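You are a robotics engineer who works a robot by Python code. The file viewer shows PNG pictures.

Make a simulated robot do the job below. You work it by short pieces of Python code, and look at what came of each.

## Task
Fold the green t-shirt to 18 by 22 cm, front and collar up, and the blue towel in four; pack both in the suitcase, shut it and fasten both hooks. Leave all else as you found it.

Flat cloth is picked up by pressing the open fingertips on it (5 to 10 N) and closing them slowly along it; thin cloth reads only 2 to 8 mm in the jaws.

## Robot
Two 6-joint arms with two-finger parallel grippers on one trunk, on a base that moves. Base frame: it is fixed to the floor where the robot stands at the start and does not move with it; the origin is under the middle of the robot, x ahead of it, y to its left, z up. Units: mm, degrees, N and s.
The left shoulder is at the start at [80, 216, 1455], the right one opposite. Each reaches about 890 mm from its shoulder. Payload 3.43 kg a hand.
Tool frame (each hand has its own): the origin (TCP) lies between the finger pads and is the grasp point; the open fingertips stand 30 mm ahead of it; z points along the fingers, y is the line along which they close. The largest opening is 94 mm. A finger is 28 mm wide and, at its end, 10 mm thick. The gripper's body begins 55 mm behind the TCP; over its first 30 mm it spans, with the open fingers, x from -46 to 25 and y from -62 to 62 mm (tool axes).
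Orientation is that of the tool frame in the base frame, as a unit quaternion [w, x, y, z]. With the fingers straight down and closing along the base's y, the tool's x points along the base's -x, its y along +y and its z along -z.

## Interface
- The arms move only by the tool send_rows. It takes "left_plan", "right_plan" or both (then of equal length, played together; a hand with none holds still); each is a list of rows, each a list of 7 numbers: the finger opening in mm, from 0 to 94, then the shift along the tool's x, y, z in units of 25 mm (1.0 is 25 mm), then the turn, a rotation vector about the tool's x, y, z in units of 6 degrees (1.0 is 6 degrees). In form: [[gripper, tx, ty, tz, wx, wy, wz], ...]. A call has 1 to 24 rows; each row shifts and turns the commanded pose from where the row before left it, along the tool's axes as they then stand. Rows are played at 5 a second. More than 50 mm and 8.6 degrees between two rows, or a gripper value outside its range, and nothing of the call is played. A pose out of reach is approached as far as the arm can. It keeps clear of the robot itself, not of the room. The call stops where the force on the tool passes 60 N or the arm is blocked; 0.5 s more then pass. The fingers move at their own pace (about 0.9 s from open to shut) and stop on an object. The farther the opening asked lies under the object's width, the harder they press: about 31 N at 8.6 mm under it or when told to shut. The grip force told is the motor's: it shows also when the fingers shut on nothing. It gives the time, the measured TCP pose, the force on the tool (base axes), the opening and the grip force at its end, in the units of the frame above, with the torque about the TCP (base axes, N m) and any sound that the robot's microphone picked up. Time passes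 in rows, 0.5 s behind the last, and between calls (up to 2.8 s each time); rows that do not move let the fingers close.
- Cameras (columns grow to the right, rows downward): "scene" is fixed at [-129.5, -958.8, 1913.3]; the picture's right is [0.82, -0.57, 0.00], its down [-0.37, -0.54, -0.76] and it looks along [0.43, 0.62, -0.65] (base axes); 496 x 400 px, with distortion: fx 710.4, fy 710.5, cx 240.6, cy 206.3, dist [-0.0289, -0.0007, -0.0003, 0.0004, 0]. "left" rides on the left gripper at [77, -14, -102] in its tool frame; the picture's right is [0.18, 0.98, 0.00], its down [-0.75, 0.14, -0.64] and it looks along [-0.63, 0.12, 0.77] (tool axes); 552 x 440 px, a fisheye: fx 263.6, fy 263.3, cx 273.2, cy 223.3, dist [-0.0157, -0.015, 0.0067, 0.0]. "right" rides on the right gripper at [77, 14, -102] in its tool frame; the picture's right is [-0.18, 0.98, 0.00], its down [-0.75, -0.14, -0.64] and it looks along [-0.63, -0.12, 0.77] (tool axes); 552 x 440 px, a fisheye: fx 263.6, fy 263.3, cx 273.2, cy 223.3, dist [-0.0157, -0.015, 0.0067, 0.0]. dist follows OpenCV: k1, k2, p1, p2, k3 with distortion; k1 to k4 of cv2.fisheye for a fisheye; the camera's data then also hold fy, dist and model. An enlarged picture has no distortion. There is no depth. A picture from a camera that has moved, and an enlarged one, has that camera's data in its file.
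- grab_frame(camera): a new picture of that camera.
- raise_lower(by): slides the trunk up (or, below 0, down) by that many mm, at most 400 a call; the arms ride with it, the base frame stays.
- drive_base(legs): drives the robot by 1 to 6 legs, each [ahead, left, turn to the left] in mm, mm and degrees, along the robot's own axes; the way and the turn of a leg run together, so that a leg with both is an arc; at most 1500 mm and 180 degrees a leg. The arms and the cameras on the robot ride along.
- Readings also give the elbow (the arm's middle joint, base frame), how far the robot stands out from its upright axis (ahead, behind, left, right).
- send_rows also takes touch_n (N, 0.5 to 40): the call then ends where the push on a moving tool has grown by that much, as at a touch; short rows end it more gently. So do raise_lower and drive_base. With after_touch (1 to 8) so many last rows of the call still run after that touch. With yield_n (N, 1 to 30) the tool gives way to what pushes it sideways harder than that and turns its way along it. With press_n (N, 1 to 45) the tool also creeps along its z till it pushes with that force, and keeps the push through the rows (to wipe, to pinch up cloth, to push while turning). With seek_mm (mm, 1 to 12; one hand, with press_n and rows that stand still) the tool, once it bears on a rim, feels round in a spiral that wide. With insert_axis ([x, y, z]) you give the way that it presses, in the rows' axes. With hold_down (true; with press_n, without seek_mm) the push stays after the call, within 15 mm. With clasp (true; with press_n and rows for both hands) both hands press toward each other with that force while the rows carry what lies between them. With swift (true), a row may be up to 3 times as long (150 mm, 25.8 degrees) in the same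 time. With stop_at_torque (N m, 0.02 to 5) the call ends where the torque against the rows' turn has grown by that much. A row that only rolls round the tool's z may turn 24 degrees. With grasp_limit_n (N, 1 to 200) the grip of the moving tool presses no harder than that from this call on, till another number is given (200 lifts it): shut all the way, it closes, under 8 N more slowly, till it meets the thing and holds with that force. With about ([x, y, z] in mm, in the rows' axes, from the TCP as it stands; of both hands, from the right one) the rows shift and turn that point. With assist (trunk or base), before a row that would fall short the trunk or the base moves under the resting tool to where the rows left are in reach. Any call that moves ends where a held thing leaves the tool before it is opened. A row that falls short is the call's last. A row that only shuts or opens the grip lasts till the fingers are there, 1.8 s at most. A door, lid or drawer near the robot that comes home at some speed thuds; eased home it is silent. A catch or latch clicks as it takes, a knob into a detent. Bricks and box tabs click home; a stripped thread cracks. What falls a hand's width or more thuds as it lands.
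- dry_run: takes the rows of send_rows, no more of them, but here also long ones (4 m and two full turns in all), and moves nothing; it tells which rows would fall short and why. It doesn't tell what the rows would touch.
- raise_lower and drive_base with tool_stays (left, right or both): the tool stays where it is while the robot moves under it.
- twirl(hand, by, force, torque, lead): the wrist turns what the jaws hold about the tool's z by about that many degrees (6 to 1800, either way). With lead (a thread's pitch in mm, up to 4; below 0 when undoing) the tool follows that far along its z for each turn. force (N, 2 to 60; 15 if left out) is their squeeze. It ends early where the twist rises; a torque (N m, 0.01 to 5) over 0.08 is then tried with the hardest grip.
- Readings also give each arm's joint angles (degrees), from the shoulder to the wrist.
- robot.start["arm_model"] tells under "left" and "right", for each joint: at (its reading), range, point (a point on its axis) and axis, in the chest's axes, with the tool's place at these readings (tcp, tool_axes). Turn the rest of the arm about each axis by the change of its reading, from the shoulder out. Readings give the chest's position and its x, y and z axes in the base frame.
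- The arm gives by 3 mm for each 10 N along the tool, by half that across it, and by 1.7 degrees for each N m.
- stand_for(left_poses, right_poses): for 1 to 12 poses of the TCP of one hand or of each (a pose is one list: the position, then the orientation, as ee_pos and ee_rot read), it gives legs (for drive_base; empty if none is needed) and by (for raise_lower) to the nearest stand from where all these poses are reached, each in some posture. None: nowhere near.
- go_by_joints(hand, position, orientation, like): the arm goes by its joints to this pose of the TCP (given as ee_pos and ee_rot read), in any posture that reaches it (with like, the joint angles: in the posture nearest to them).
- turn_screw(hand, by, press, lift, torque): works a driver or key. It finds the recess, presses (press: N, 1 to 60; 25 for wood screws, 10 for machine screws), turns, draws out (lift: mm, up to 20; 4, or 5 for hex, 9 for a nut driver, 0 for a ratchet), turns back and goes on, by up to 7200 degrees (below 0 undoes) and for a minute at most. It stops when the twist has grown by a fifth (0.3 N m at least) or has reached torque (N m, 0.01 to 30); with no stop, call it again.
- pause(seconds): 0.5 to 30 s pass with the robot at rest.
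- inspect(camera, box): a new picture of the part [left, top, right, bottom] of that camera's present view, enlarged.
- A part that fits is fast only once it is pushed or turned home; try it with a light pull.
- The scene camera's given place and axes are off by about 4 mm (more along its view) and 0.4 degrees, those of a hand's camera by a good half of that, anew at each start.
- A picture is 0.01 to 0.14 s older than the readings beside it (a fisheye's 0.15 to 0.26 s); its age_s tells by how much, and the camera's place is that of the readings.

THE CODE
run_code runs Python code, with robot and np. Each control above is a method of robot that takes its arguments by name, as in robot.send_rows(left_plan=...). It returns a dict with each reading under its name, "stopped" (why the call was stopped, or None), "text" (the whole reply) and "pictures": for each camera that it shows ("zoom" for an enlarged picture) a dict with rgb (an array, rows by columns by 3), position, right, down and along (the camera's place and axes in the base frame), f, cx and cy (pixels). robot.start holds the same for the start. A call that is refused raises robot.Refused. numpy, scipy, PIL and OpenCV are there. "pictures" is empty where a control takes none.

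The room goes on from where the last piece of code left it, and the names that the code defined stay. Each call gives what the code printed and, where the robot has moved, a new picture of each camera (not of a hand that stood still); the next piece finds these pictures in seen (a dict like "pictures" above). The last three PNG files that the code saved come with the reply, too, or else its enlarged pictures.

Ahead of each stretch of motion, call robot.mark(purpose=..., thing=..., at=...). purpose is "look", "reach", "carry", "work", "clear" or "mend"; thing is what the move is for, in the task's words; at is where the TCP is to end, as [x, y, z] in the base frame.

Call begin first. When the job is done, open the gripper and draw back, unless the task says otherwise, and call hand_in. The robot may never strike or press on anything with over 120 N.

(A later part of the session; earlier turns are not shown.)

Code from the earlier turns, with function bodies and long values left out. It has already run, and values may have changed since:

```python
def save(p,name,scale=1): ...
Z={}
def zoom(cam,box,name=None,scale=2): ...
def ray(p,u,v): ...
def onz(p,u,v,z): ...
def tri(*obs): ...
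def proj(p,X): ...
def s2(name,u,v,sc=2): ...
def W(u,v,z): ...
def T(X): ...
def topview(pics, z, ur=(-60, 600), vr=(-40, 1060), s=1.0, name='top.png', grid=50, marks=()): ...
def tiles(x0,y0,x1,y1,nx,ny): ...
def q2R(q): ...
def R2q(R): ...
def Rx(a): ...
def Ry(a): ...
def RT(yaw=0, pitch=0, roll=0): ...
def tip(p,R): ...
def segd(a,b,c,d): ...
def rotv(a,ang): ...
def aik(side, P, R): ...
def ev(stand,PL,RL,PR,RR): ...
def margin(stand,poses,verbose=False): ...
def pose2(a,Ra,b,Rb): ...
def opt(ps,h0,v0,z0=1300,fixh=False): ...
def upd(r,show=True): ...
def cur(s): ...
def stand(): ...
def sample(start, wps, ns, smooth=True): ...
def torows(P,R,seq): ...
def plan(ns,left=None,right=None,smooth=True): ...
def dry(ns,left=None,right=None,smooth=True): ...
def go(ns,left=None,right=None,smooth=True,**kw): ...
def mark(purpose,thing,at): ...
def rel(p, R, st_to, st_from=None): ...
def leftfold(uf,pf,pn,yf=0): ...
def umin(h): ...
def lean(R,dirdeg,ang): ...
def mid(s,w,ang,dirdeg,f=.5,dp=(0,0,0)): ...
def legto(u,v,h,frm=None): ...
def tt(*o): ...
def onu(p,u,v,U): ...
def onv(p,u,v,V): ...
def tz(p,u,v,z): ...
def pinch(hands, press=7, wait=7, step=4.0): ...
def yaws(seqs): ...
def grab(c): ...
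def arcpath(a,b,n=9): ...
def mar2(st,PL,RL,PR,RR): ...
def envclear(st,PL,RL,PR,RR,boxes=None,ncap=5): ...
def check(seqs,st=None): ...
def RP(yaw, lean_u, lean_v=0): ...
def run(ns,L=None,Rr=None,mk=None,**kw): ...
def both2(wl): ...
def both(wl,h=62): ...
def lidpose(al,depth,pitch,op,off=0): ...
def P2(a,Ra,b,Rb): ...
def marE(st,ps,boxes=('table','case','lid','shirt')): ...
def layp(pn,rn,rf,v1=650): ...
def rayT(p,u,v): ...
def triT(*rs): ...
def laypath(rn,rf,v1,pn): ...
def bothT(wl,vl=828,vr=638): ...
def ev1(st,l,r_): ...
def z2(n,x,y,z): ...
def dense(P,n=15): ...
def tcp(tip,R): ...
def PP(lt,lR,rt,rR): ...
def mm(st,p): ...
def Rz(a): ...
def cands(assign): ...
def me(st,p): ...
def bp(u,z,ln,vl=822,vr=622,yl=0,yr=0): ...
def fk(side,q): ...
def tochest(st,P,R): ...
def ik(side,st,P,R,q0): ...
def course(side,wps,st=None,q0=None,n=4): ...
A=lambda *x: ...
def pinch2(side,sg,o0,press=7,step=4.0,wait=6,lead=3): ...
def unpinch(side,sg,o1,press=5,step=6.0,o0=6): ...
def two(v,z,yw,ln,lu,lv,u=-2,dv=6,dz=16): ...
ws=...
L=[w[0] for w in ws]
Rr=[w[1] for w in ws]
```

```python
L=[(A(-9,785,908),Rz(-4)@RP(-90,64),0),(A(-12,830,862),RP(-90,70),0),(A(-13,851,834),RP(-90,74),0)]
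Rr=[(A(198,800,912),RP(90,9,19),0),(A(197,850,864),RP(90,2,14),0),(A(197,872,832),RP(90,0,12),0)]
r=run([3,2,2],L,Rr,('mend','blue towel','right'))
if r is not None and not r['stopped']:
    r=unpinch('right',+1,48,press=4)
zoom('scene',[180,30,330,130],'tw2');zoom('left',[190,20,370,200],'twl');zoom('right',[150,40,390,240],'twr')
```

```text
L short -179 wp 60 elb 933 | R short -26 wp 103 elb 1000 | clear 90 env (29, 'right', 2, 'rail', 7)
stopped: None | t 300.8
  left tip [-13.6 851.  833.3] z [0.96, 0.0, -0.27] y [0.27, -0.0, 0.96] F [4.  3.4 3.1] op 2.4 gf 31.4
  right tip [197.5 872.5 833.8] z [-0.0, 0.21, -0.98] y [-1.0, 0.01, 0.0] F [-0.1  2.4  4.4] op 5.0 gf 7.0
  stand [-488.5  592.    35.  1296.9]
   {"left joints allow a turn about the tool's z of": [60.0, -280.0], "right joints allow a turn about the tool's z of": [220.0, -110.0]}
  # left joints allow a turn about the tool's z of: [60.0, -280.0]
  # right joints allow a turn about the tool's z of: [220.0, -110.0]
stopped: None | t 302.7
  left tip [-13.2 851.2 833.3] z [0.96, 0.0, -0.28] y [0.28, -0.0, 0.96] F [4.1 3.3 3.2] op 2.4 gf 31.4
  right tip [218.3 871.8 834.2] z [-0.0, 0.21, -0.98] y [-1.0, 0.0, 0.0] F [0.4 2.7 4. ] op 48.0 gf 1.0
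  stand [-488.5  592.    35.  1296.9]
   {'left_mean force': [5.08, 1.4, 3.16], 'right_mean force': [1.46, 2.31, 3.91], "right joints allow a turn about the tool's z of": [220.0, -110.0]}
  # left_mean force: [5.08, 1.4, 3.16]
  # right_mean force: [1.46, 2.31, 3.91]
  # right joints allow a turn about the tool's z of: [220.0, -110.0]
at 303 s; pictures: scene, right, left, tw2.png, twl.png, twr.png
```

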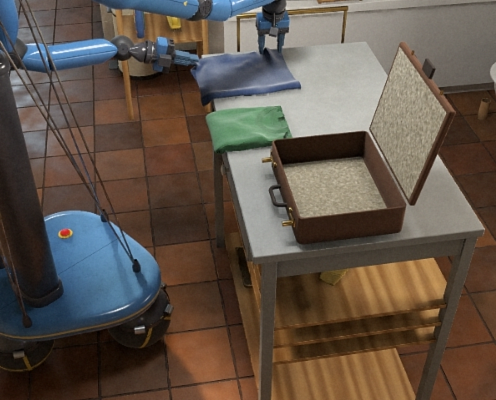

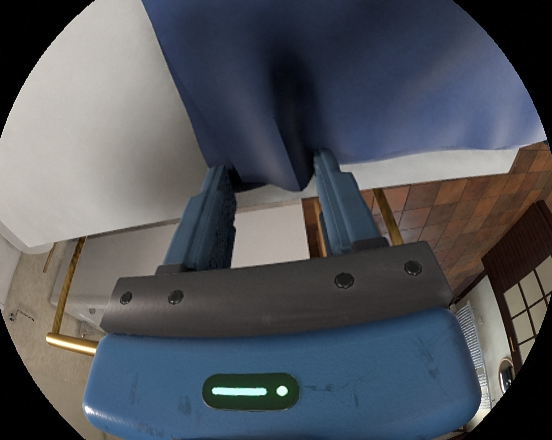

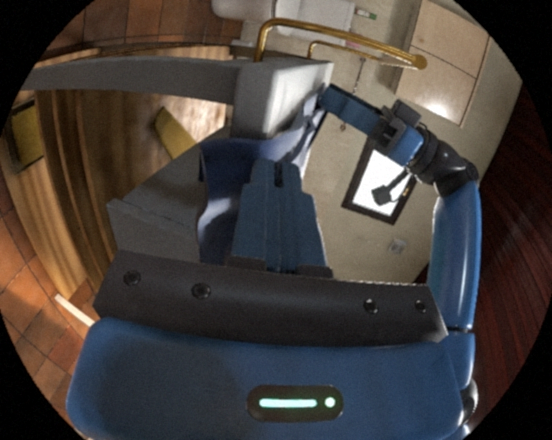

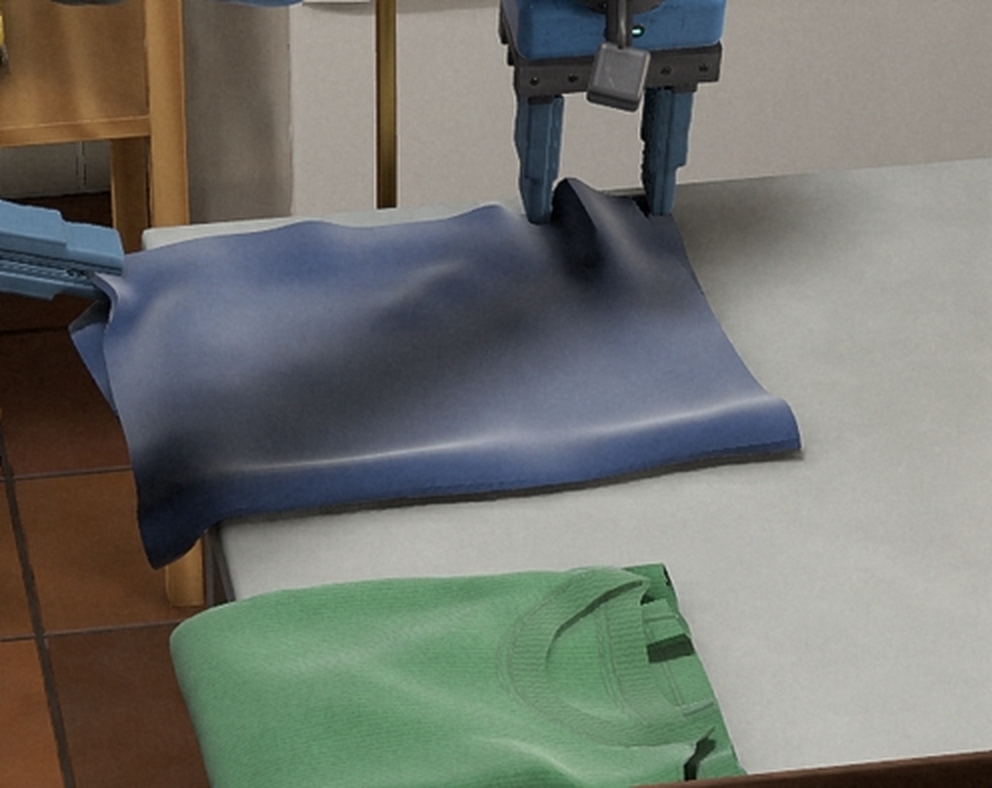

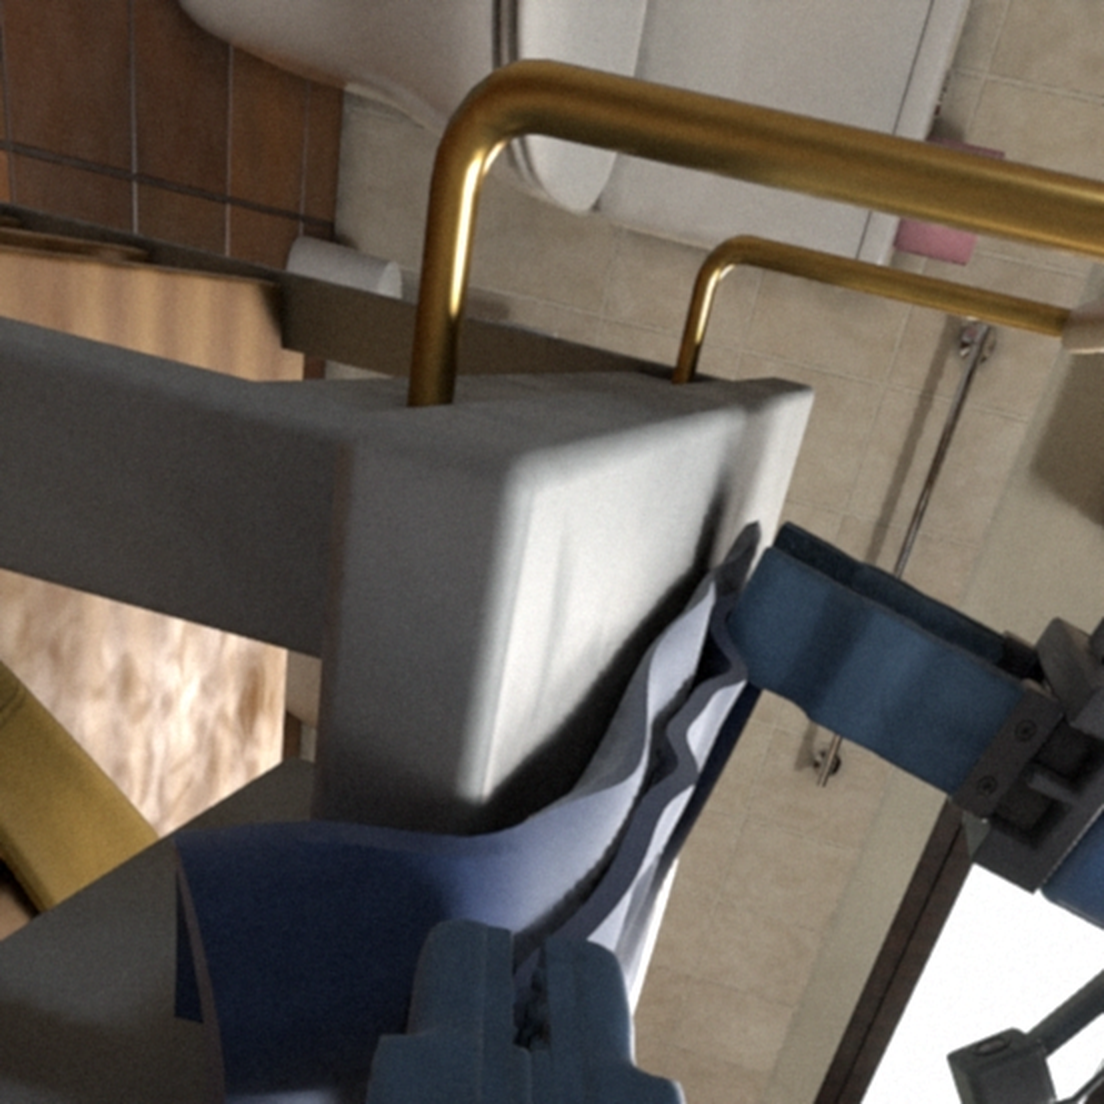

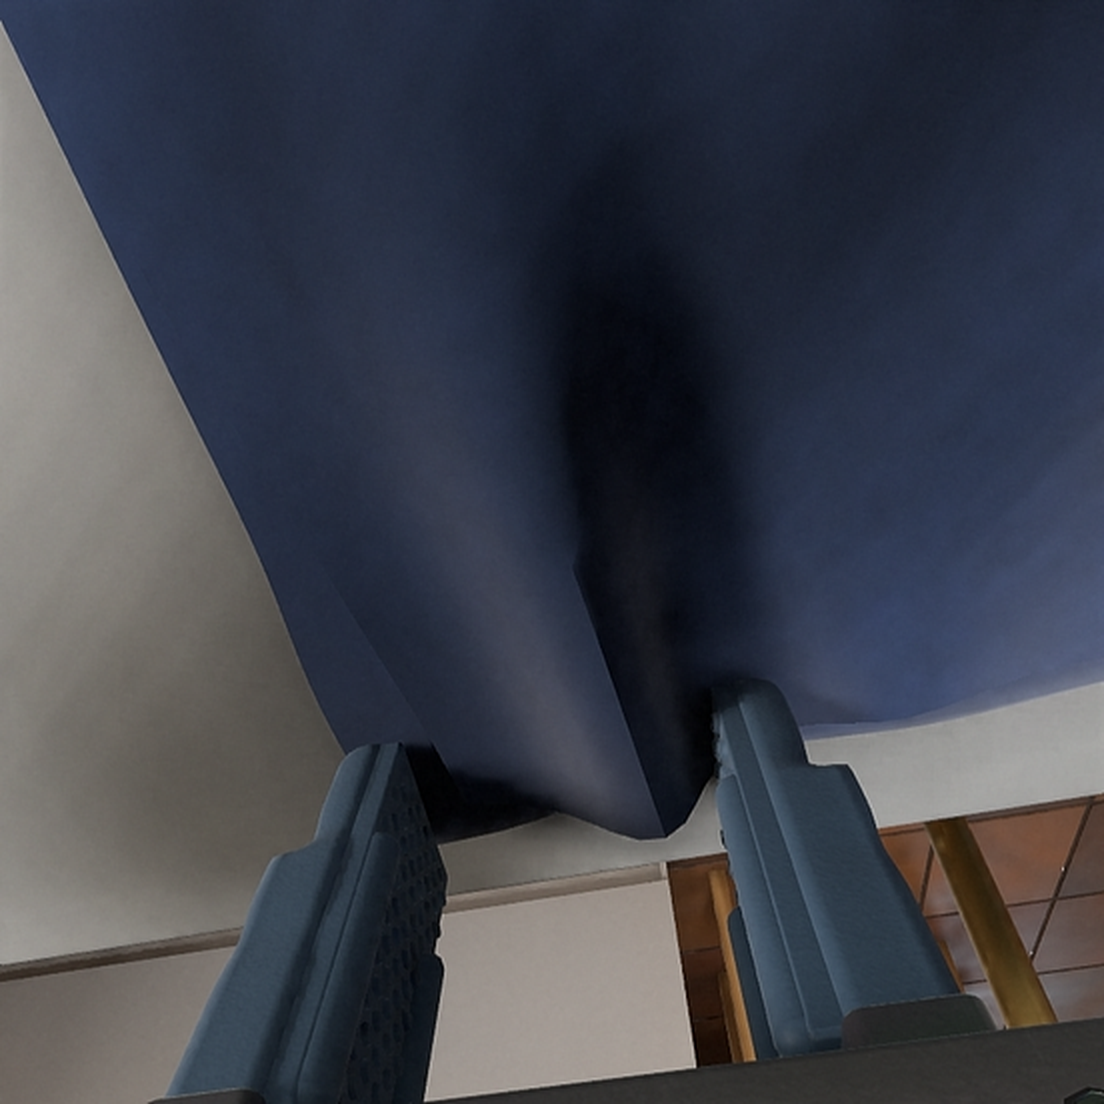

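```python
L=[(A(-13,851,836),RP(-90,74),10),(A(-12,851,845),RP(-90,74),30),(A(-60,849,846),RP(-90,74),34),(A(-66,845,834),RP(-90,74),60),(A(-64,843,826),RP(-90,74),72),(A(-62,843,826),RP(-90,74),72)]
Rr=[(A(226,871,840),RP(90,4,13),48),(A(252,868,845),RP(90,14,14),48),(A(215,835,900),RP(90,16,12),50),(A(70,740,935),RP(90,32,6),60),(A(-50,665,900),RP(90,60,1),72),(A(-66,646,832),RP(90,74),72)]
course('right',Rr)
r=run([1,2,2,4,4,3],L,Rr,('reach','blue towel','right'))
zoom('scene',[180,30,330,130],'tw2');zoom('left',[170,40,370,240],'twl');zoom('right',[170,40,370,240],'twr')
```

```text
right [226. 871. 840.] [ -0.  51.  41.   8. -81. -55.] 
   right [252. 868. 845.] [ -0.  46.  49.   3. -76. -53.] 
   right [215. 835. 900.] [ -1.  37.  76.  -0. -93. -52.] 
   right [ 70. 740. 935.] [ -11.   10.  123.  -20. -105.  -51.] 
   right [-50. 665. 900.] [-42. -23. 132. -57. -89. -22.] 
   right [-66. 646. 832.] [-53. -27. 112. -74. -87.   3.] 
L short -181 wp 20 elb 933 | R short -22 wp 105 elb 933 | clear 99 env (32, 'right', 2, 'rail', 1)
stopped: None | t 306.3
  left tip [-61.8 842.5 826.1] z [0.96, -0.0, -0.27] y [0.27, 0.0, 0.96] F [1.7 3.5 2.9] op 72.2 gf 0.0
  right tip [-64.6 645.6 829.8] z [0.96, 0.01, -0.27] y [-0.27, 0.0, -0.96] F [-1.8  2.9  2.7] op 71.8 gf 0.1
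  stand [-488.5  592.    35.  1296.9]
   {"left joints allow a turn about the tool's z of": [60.0, -290.0], "right joints allow a turn about the tool's z of": [160.0, -170.0]}
  # left joints allow a turn about the tool's z of: [60.0, -290.0]
  # right joints allow a turn about the tool's z of: [160.0, -170.0]
at 306 s; pictures: scene, right, left, tw2.png, twl.png, twr.png
```

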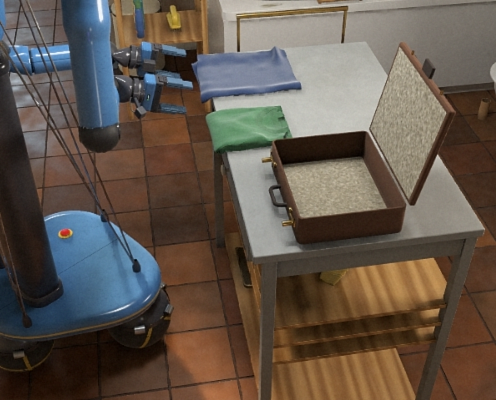

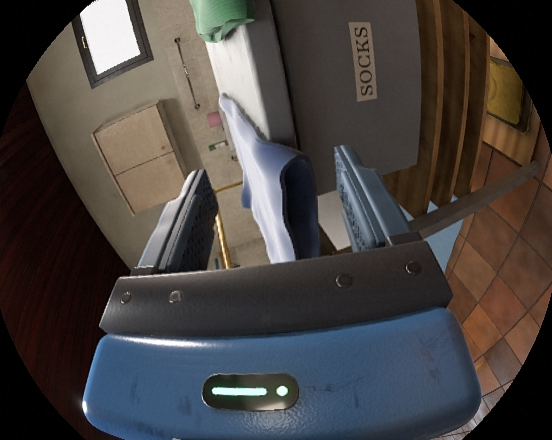

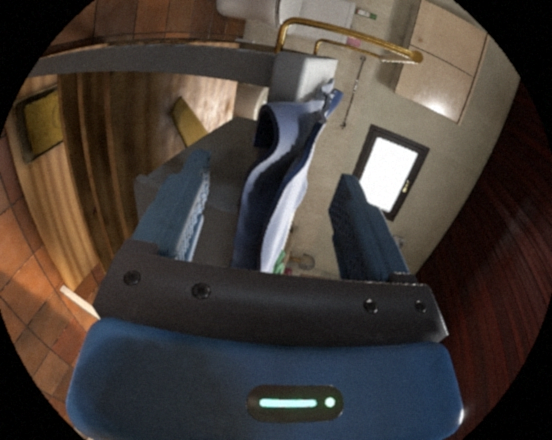

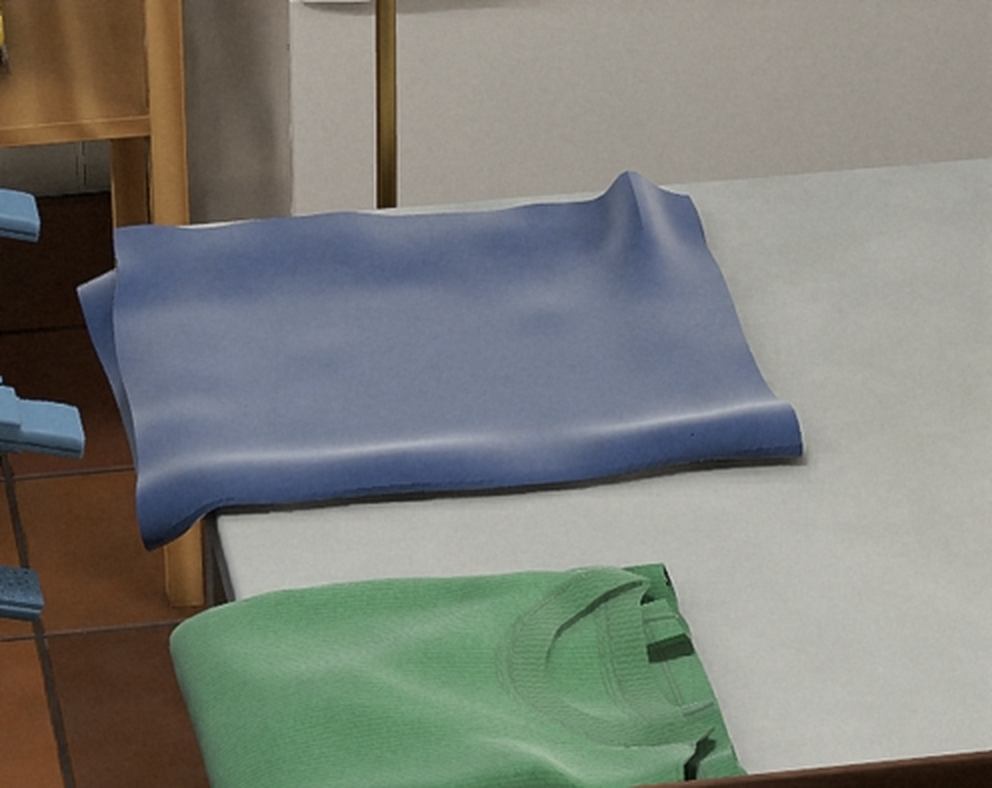

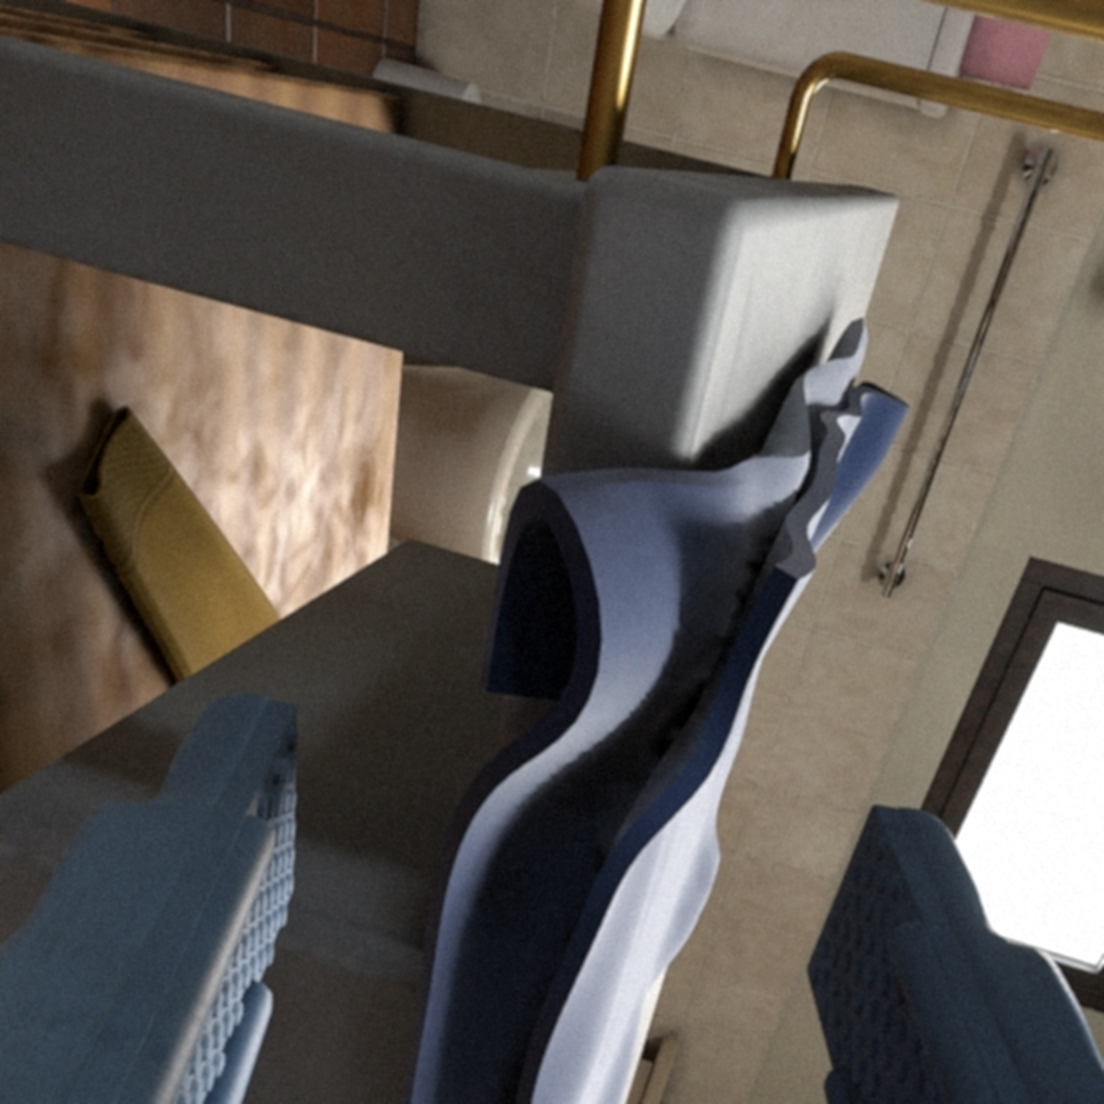

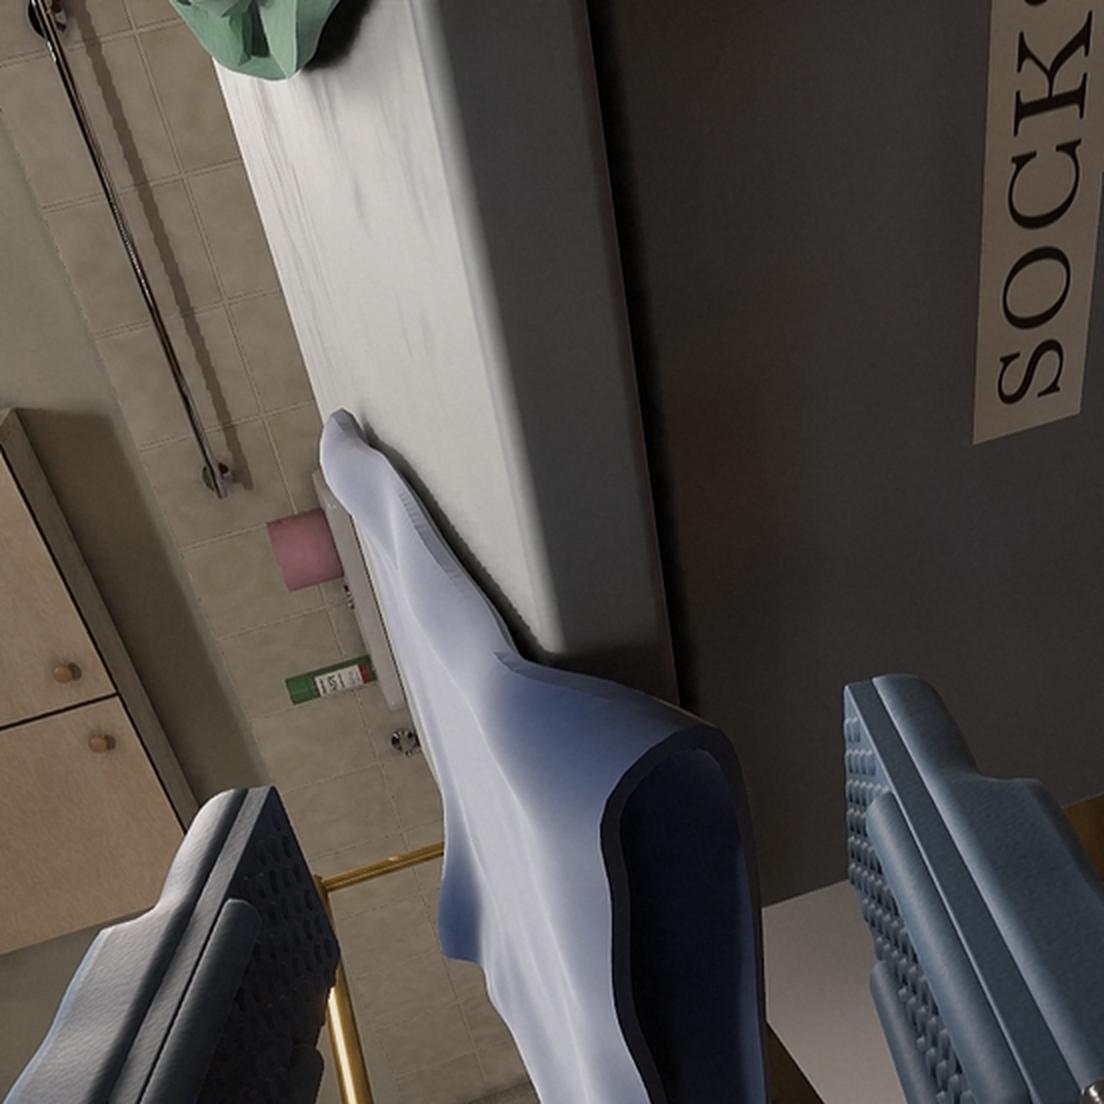

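```python
print('A',tt(s2('twl',795,572),s2('tw2',116,228)))
print('curl apex',tt(s2('twl',540,487),s2('tw2',78,290)))
print('crease near',tt(s2('twr',705,730),s2('tw2',147,548)))
print('ridge top',tt(s2('twl',905,403),s2('tw2',630,171)))
print('crease far',tt(s2('twr',343,410),s2('tw2',802,452)))
for u in (-35,-20,-5): print('D if u',u,np.round(onu(*s2('twl',490,690),u),1))
zoom('left',[245,85,345,185],'c1'); zoom('scene',[185,45,235,105],'c2')
topview([Z['tw2']],828,ur=(-100,320),vr=(560,920),s=2.0,name='/tmp/tv.png',grid=25)
```

```text
A (array([-17.6, 871. , 842.2]), [0.6, 0.6])
curl apex (array([-36.2, 877.9, 806.8]), [0.0, 0.0])
crease near (array([-31.7, 654.6, 800.1]), [2.7, 2.7])
ridge top (array([225.3, 863.7, 853.1]), [0.1, 0.1])
crease far (array([258. , 642.8, 826.2]), [2.9, 2.9])
D if u -35 [-35.  847.3 803.7]
D if u -20 [-20.  840.4 799.5]
D if u -5 [ -5.  833.6 795.3]
at 306 s; pictures: c1.png, c2.png, tv.png
```

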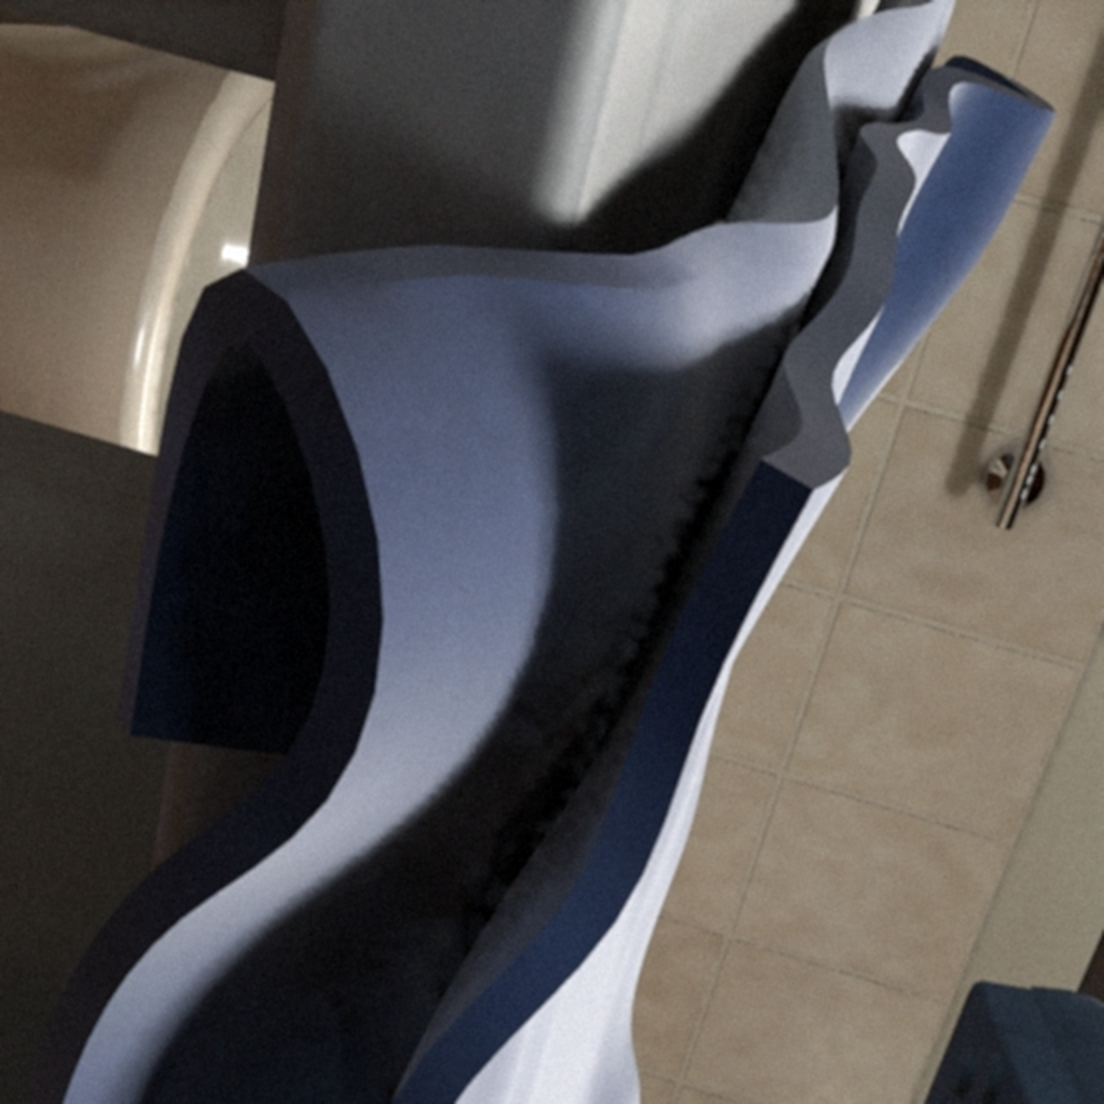

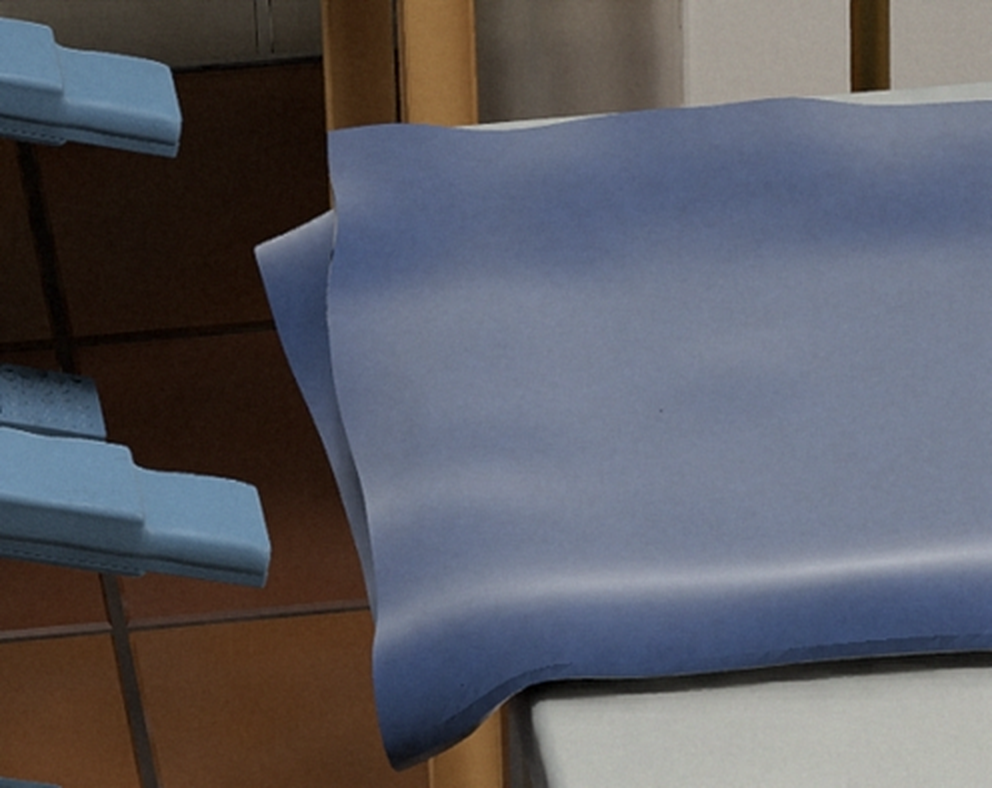

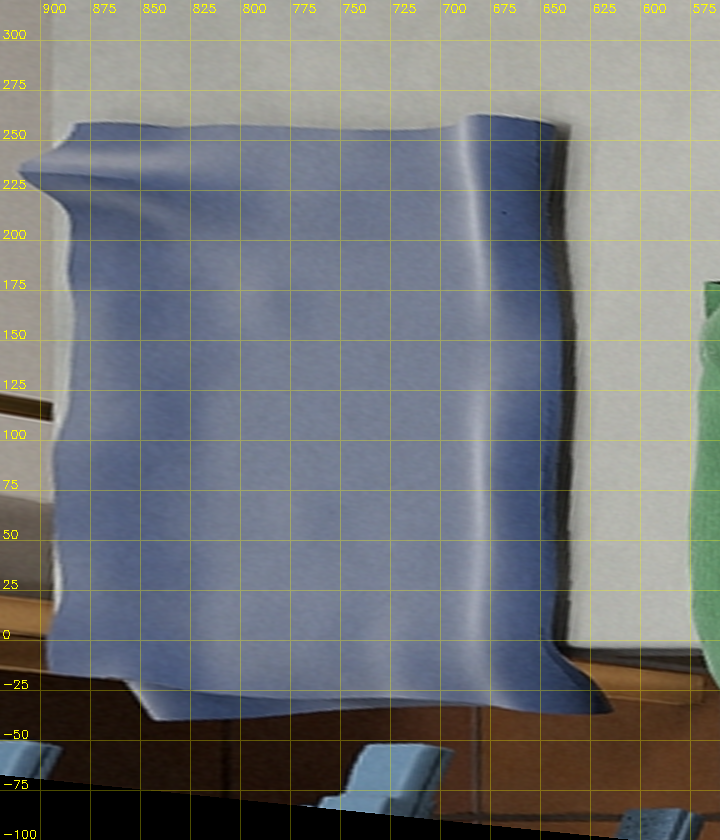

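```python
L=[(A(-45,832,836),RP(-90,74),26),(A(-28,830,836),RP(-90,74),26),(A(-5,830,836),RP(-90,74),26),(A(-5,830,836),RP(-90,74),0),(A(-5,830,836),RP(-90,74),0)]
Rr=[(A(-50,672,824),RP(90,75),72),(A(-28,675,822),RP(90,75),72),(A(-4,675,823),RP(90,75),72),(A(-3,675,826),RP(90,75),0),(A(-3,675,826),RP(90,75),0)]
r=run([3,1,2,2,4],L,Rr,('reach','blue towel'))
zoom('scene',[185,45,245,110],'c2');zoom('left',[220,80,340,200],'twl')
```

```text
L short -177 wp 17 elb 933 | R short -214 wp 86 elb 944 | clear 59 env (71, 'right', 2, 'table', 6)
stopped: None | t 308.8
  left tip [ -5.3 830.  835.9] z [0.96, -0.0, -0.28] y [0.28, 0.0, 0.96] F [3.1 2.  1.4] op 2.9 gf 30.9
  right tip [ -3.9 674.7 825.6] z [0.97, -0.01, -0.26] y [-0.26, -0.01, -0.97] F [-3.6  1.5  4.1] op 6.0 gf 31.2
  stand [-488.6  592.    35.  1296.9]
   {'left_mean force': [3.25, 0.62, 1.5], 'right_mean force': [-1.15, 2.25, 3.81], "left joints allow a turn about the tool's z of": [70.0, -270.0], "right joints allow a turn about the tool's z of": [170.0, -170.0]}
  # left_mean force: [3.25, 0.62, 1.5]
  # right_mean force: [-1.15, 2.25, 3.81]
  # left joints allow a turn about the tool's z of: [70.0, -270.0]
  # right joints allow a turn about the tool's z of: [170.0, -170.0]
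at 309 s; pictures: scene, right, left, c2.png, twl.png
```

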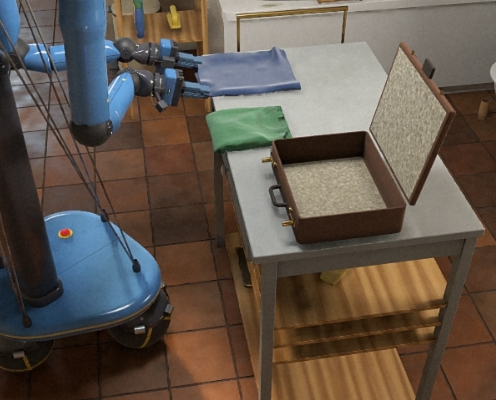

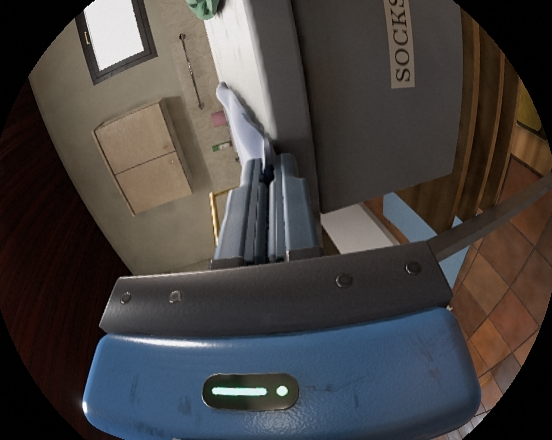

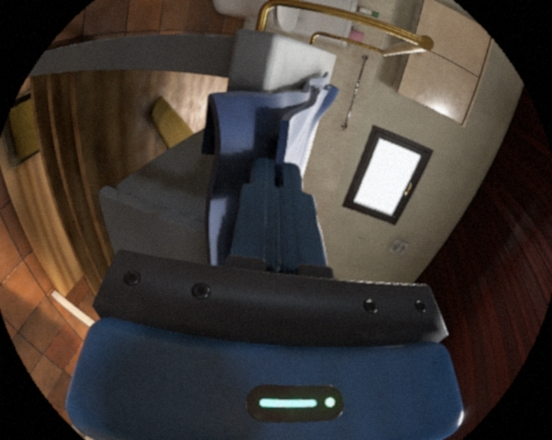

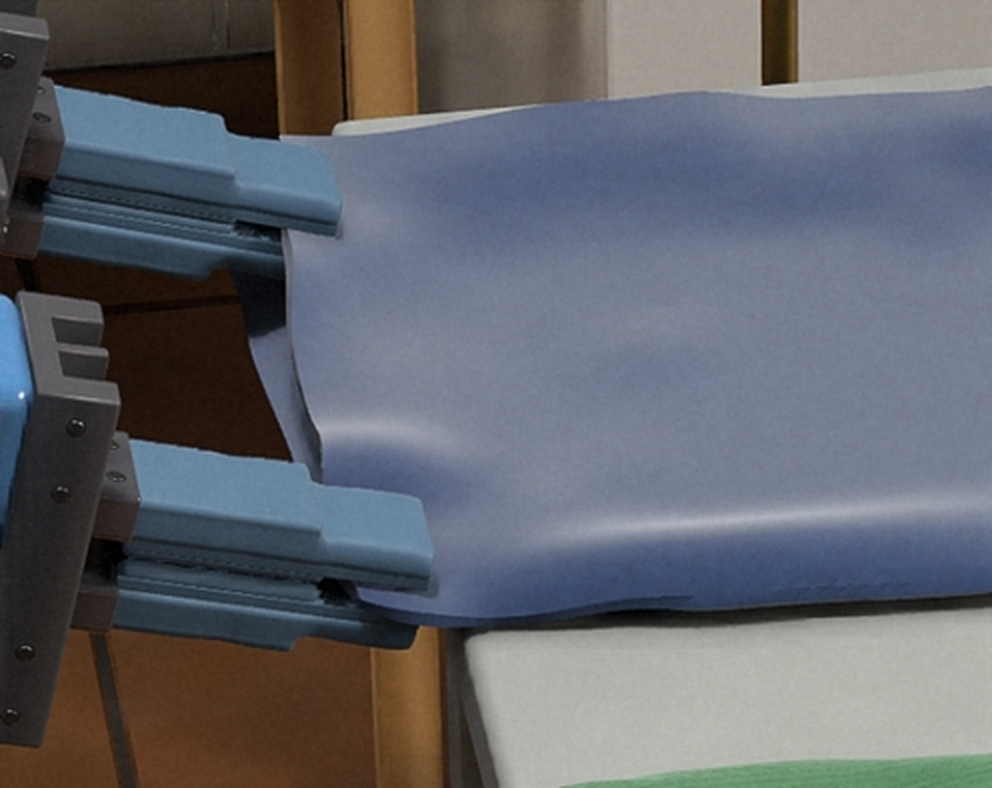

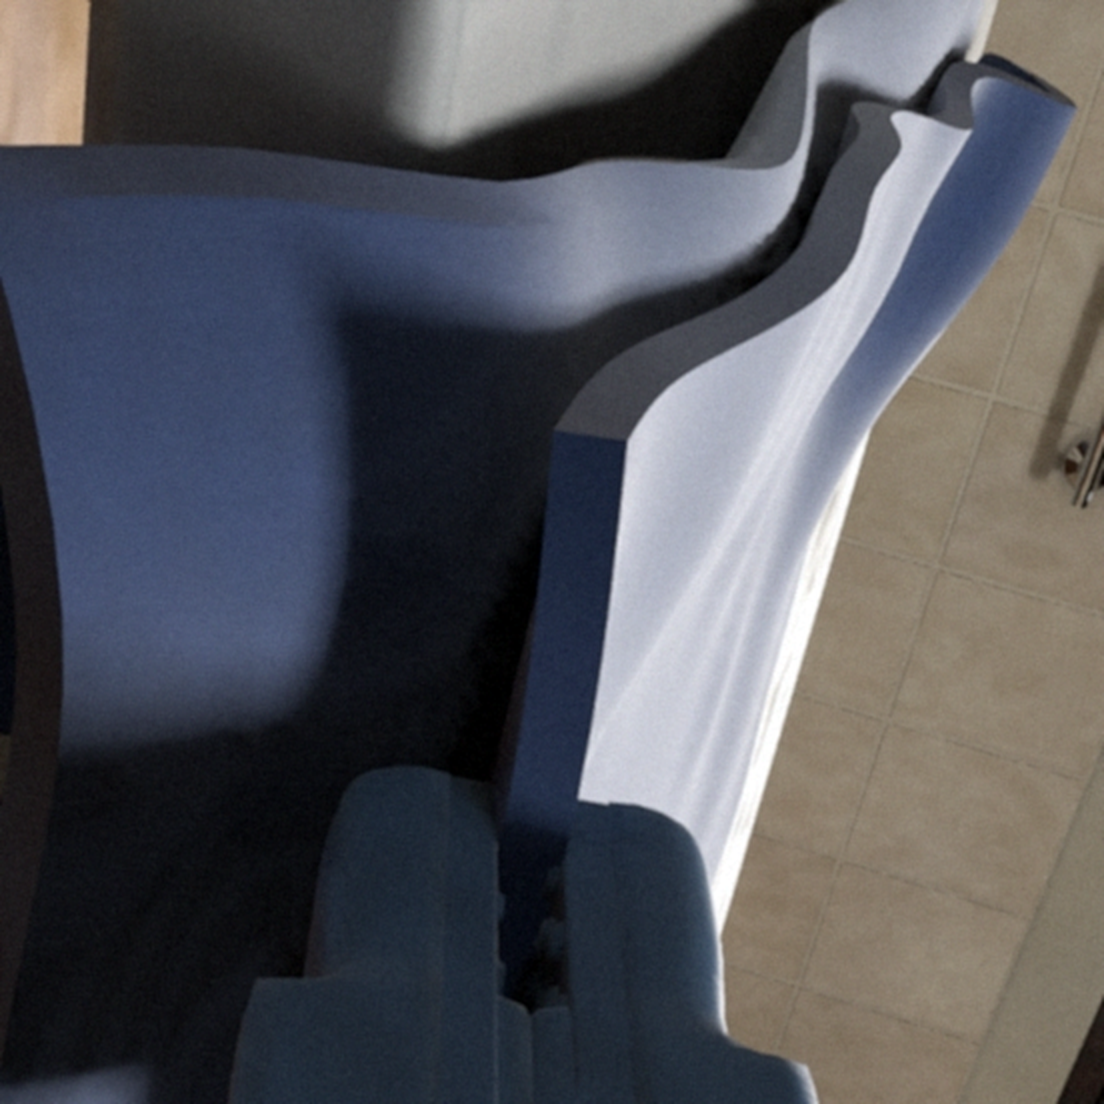

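```python
L=[(A(-25,830,840),RP(-90,74),0),(A(-25,830,838),RP(-90,74),22),(A(-46,829,836),RP(-90,74),40),(A(-46,827,820),RP(-90,74),76),(A(-20,826,819),RP(-90,74),76),(A(-4,826,821),RP(-90,74),76)]
r=run([2,2,2,2,2,1],L,None,('work','blue towel'))
zoom('scene',[180,30,330,130],'tw2');zoom('left',[200,70,350,220],'twl')
```

```text
L short -165 wp 18 elb 933 | R short -215 wp 72 elb 944 | clear 54 env (71, 'left', 2, 'table', 11)
stopped: None | t 312.3
  left tip [ -3.9 826.2 821.2] z [0.96, 0.0, -0.27] y [0.27, -0.0, 0.96] F [2.7 2.8 1.9] op 75.8 gf 0.0
  right tip [ -4.  674.7 825.6] z [0.97, -0.01, -0.25] y [-0.25, -0.01, -0.97] F [-2.2  1.8  3.7] op 6.0 gf 31.2
  stand [-488.5  592.    35.  1296.9]
   {"left joints allow a turn about the tool's z of": [70.0, -270.0]}
  # left joints allow a turn about the tool's z of: [70.0, -270.0]
at 312 s; pictures: scene, left, tw2.png, twl.png
```

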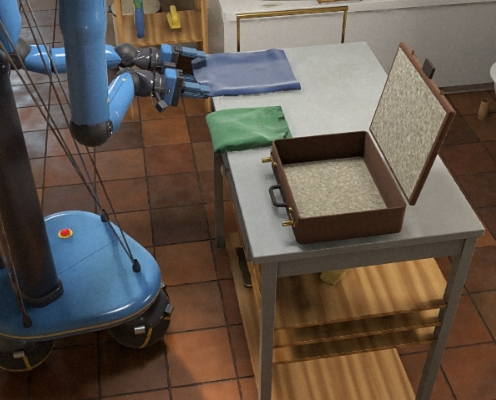

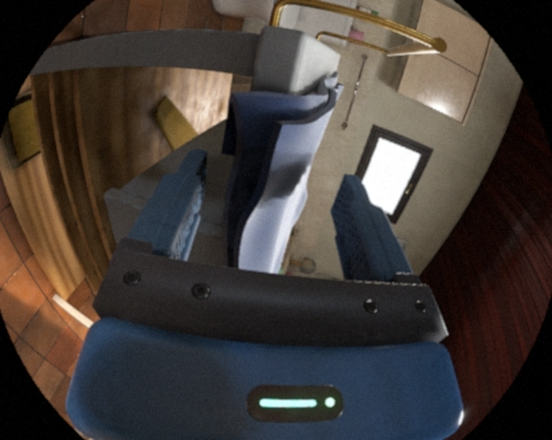

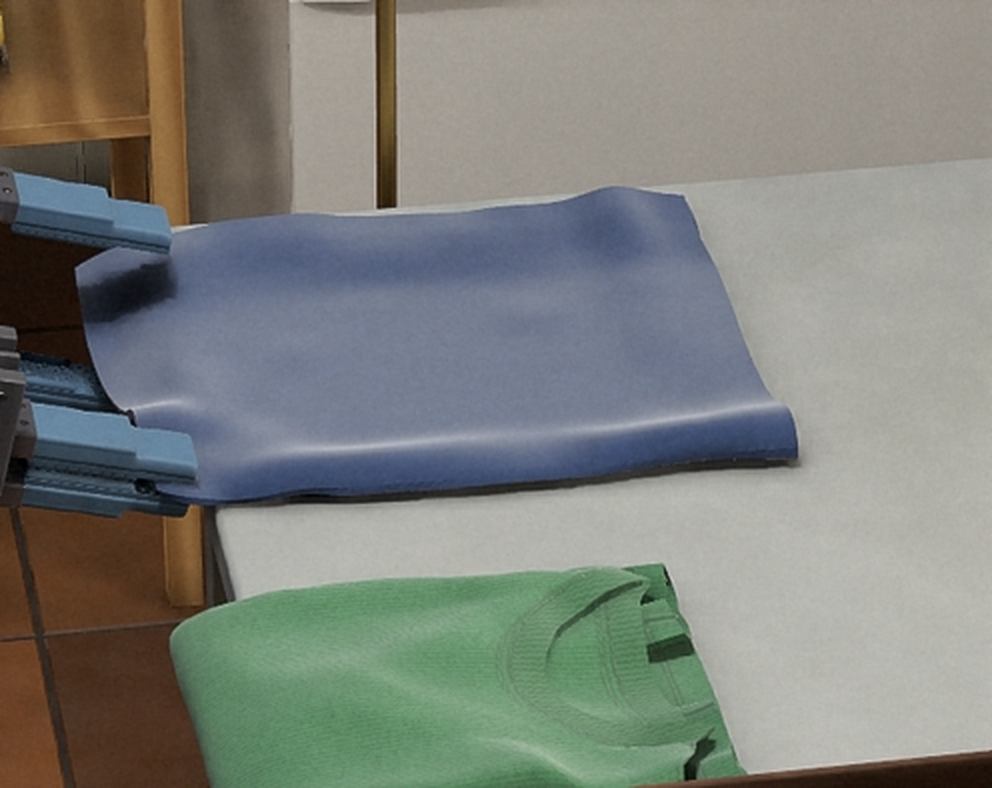

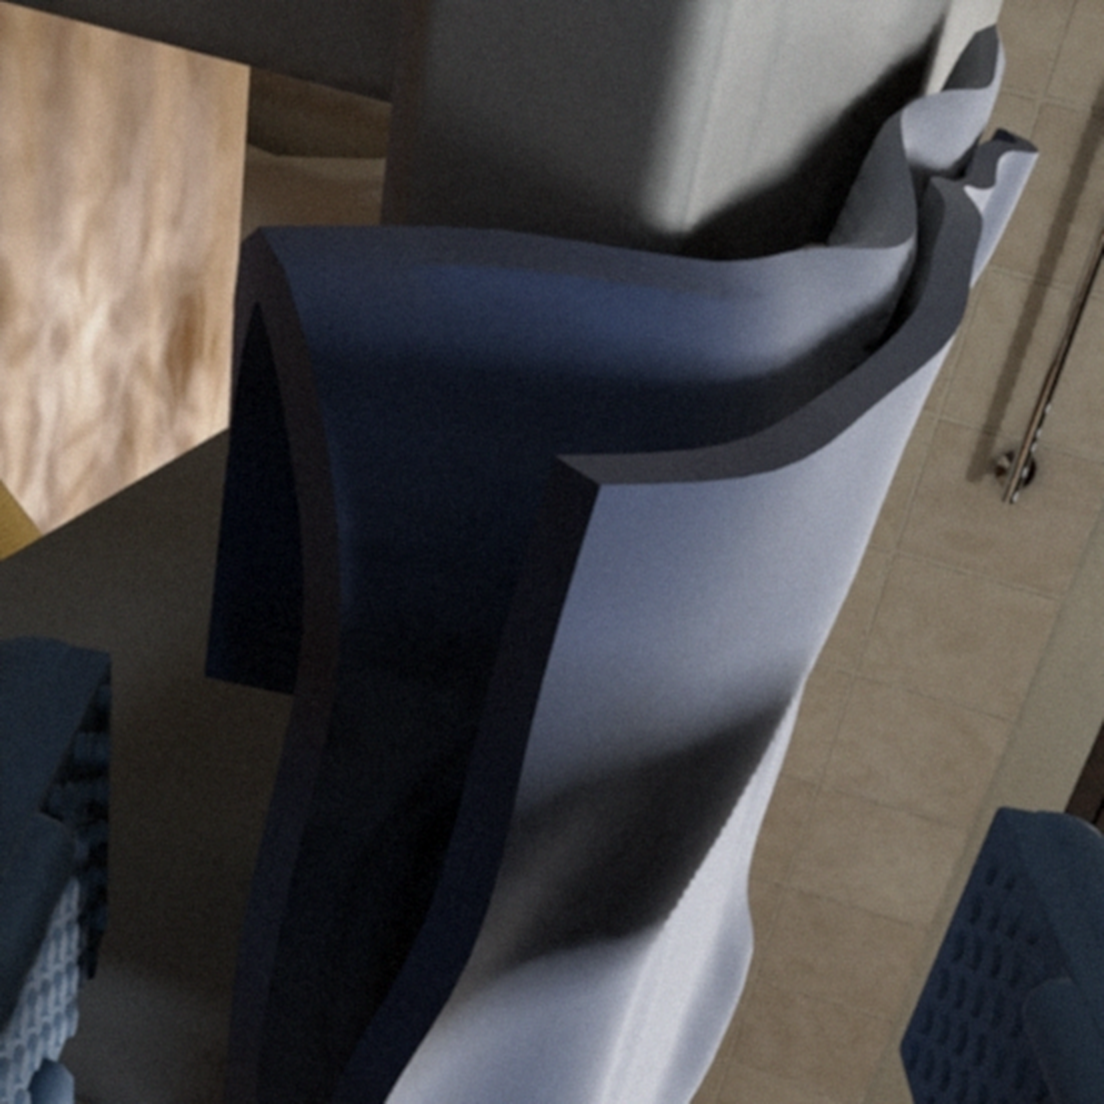

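```python
wl=[(5,900,68,0),(22,1020,58,0),(-52,942,54,0),(0,898,34,0),(45,862,14,0),(66,838,4,0),(100,850,6,52)]
L,Rr=bothT(wl,795,649)
for zt in (1297,1335):
    st=stand()[:3]+(zt,); print(zt)
    for l,r_ in zip(L,Rr): print(np.round(l[0]),ev1(st,l,r_), round(me(st,PP(l[0],l[1],r_[0],r_[1]))))
q=course('left',L);q=course('right',Rr)
```

```text
1297
[  5 795 900] L short -229 wp 39 yaw -38 elb 933 R short -312 wp 73 yaw 30 elb 950 clr 50 40
[  22  795 1020] L short -284 wp 76 yaw -38 elb 951 R short -413 wp 95 yaw 22 elb 933 clr 50 -19
[-52 795 942] L short -310 wp 70 yaw -39 elb 933 R short -391 wp 96 yaw 38 elb 945 clr 50 3
[  0 795 898] L short -221 wp 88 yaw -38 elb 956 R short -360 wp 101 yaw 13 elb 934 clr 50 34
[ 45 795 862] L short -110 wp 97 yaw -37 elb 1011 R short -283 wp 113 yaw -2 elb 938 clr 50 0
[ 66 795 838] L short -46 wp 95 yaw -37 elb 1061 R short -228 wp 116 yaw -7 elb 947 clr 50 -12
[100 795 850] L short -26 wp 89 yaw -37 elb 1095 R short -214 wp 115 yaw -8 elb 955 clr 50 -7
1335
[  5 795 900] L short -202 wp 32 yaw -38 elb 971 R short -280 wp 70 yaw 30 elb 989 clr 50 40
[  22  795 1020] L short -268 wp 69 yaw -38 elb 983 R short -390 wp 88 yaw 22 elb 974 clr 50 4
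[-52 795 942] L short -286 wp 63 yaw -39 elb 971 R short -362 wp 91 yaw 38 elb 988 clr 50 32
[  0 795 898] L short -203 wp 82 yaw -38 elb 989 R short -335 wp 94 yaw 13 elb 973 clr 50 40
[ 45 795 862] L short -95 wp 91 yaw -37 elb 1044 R short -262 wp 106 yaw -2 elb 974 clr 50 28
[ 66 795 838] L short -32 wp 88 yaw -37 elb 1100 R short -209 wp 110 yaw -7 elb 982 clr 50 14
[100 795 850] L short -13 wp 80 yaw -37 elb 1140 R short -195 wp 108 yaw -8 elb 989 clr 50 5
   left [  5 795 900] [-38.  -3. 109.  -5. -39. -85.] 
   left [  22  795 1020] [-38.  13. 121.  -3. -76. -88.] 
   left [-52 795 942] [-39.  -2. 126.  -3. -70. -87.] 
   left [  0 795 898] [-38.  15. 107.  -1. -88. -88.] 
   left [ 45 795 862] [-37.  32.  79.  -0. -97. -88.] 
   left [ 66 795 838] [-37.  44.  55.  -0. -95. -88.] 
   left [100 795 850] [-37.  50.  44.  -0. -89. -88.] 
   right [  5 649 900] [-30. -24. 127. -62. -73. -23.] 
   right [  22  649 1020] [-22.  -8. 146. -46. -95. -56.] 
   right [-52 649 942] [-38. -21. 142. -51. -96. -35.] 
   right [  0 649 898] [ -13.  -10.  136.  -25. -101.  -52.] 
   right [ 45 649 862] [   2.    4.  121.   -8. -113.  -61.] 
   right [ 66 649 838] [   7.   10.  109.   -2. -116.  -63.] 
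   right [100 649 850] [   8.   14.  106.   -3. -115.  -65.]
at 312 s; pictures: none, as the robot has not moved
```

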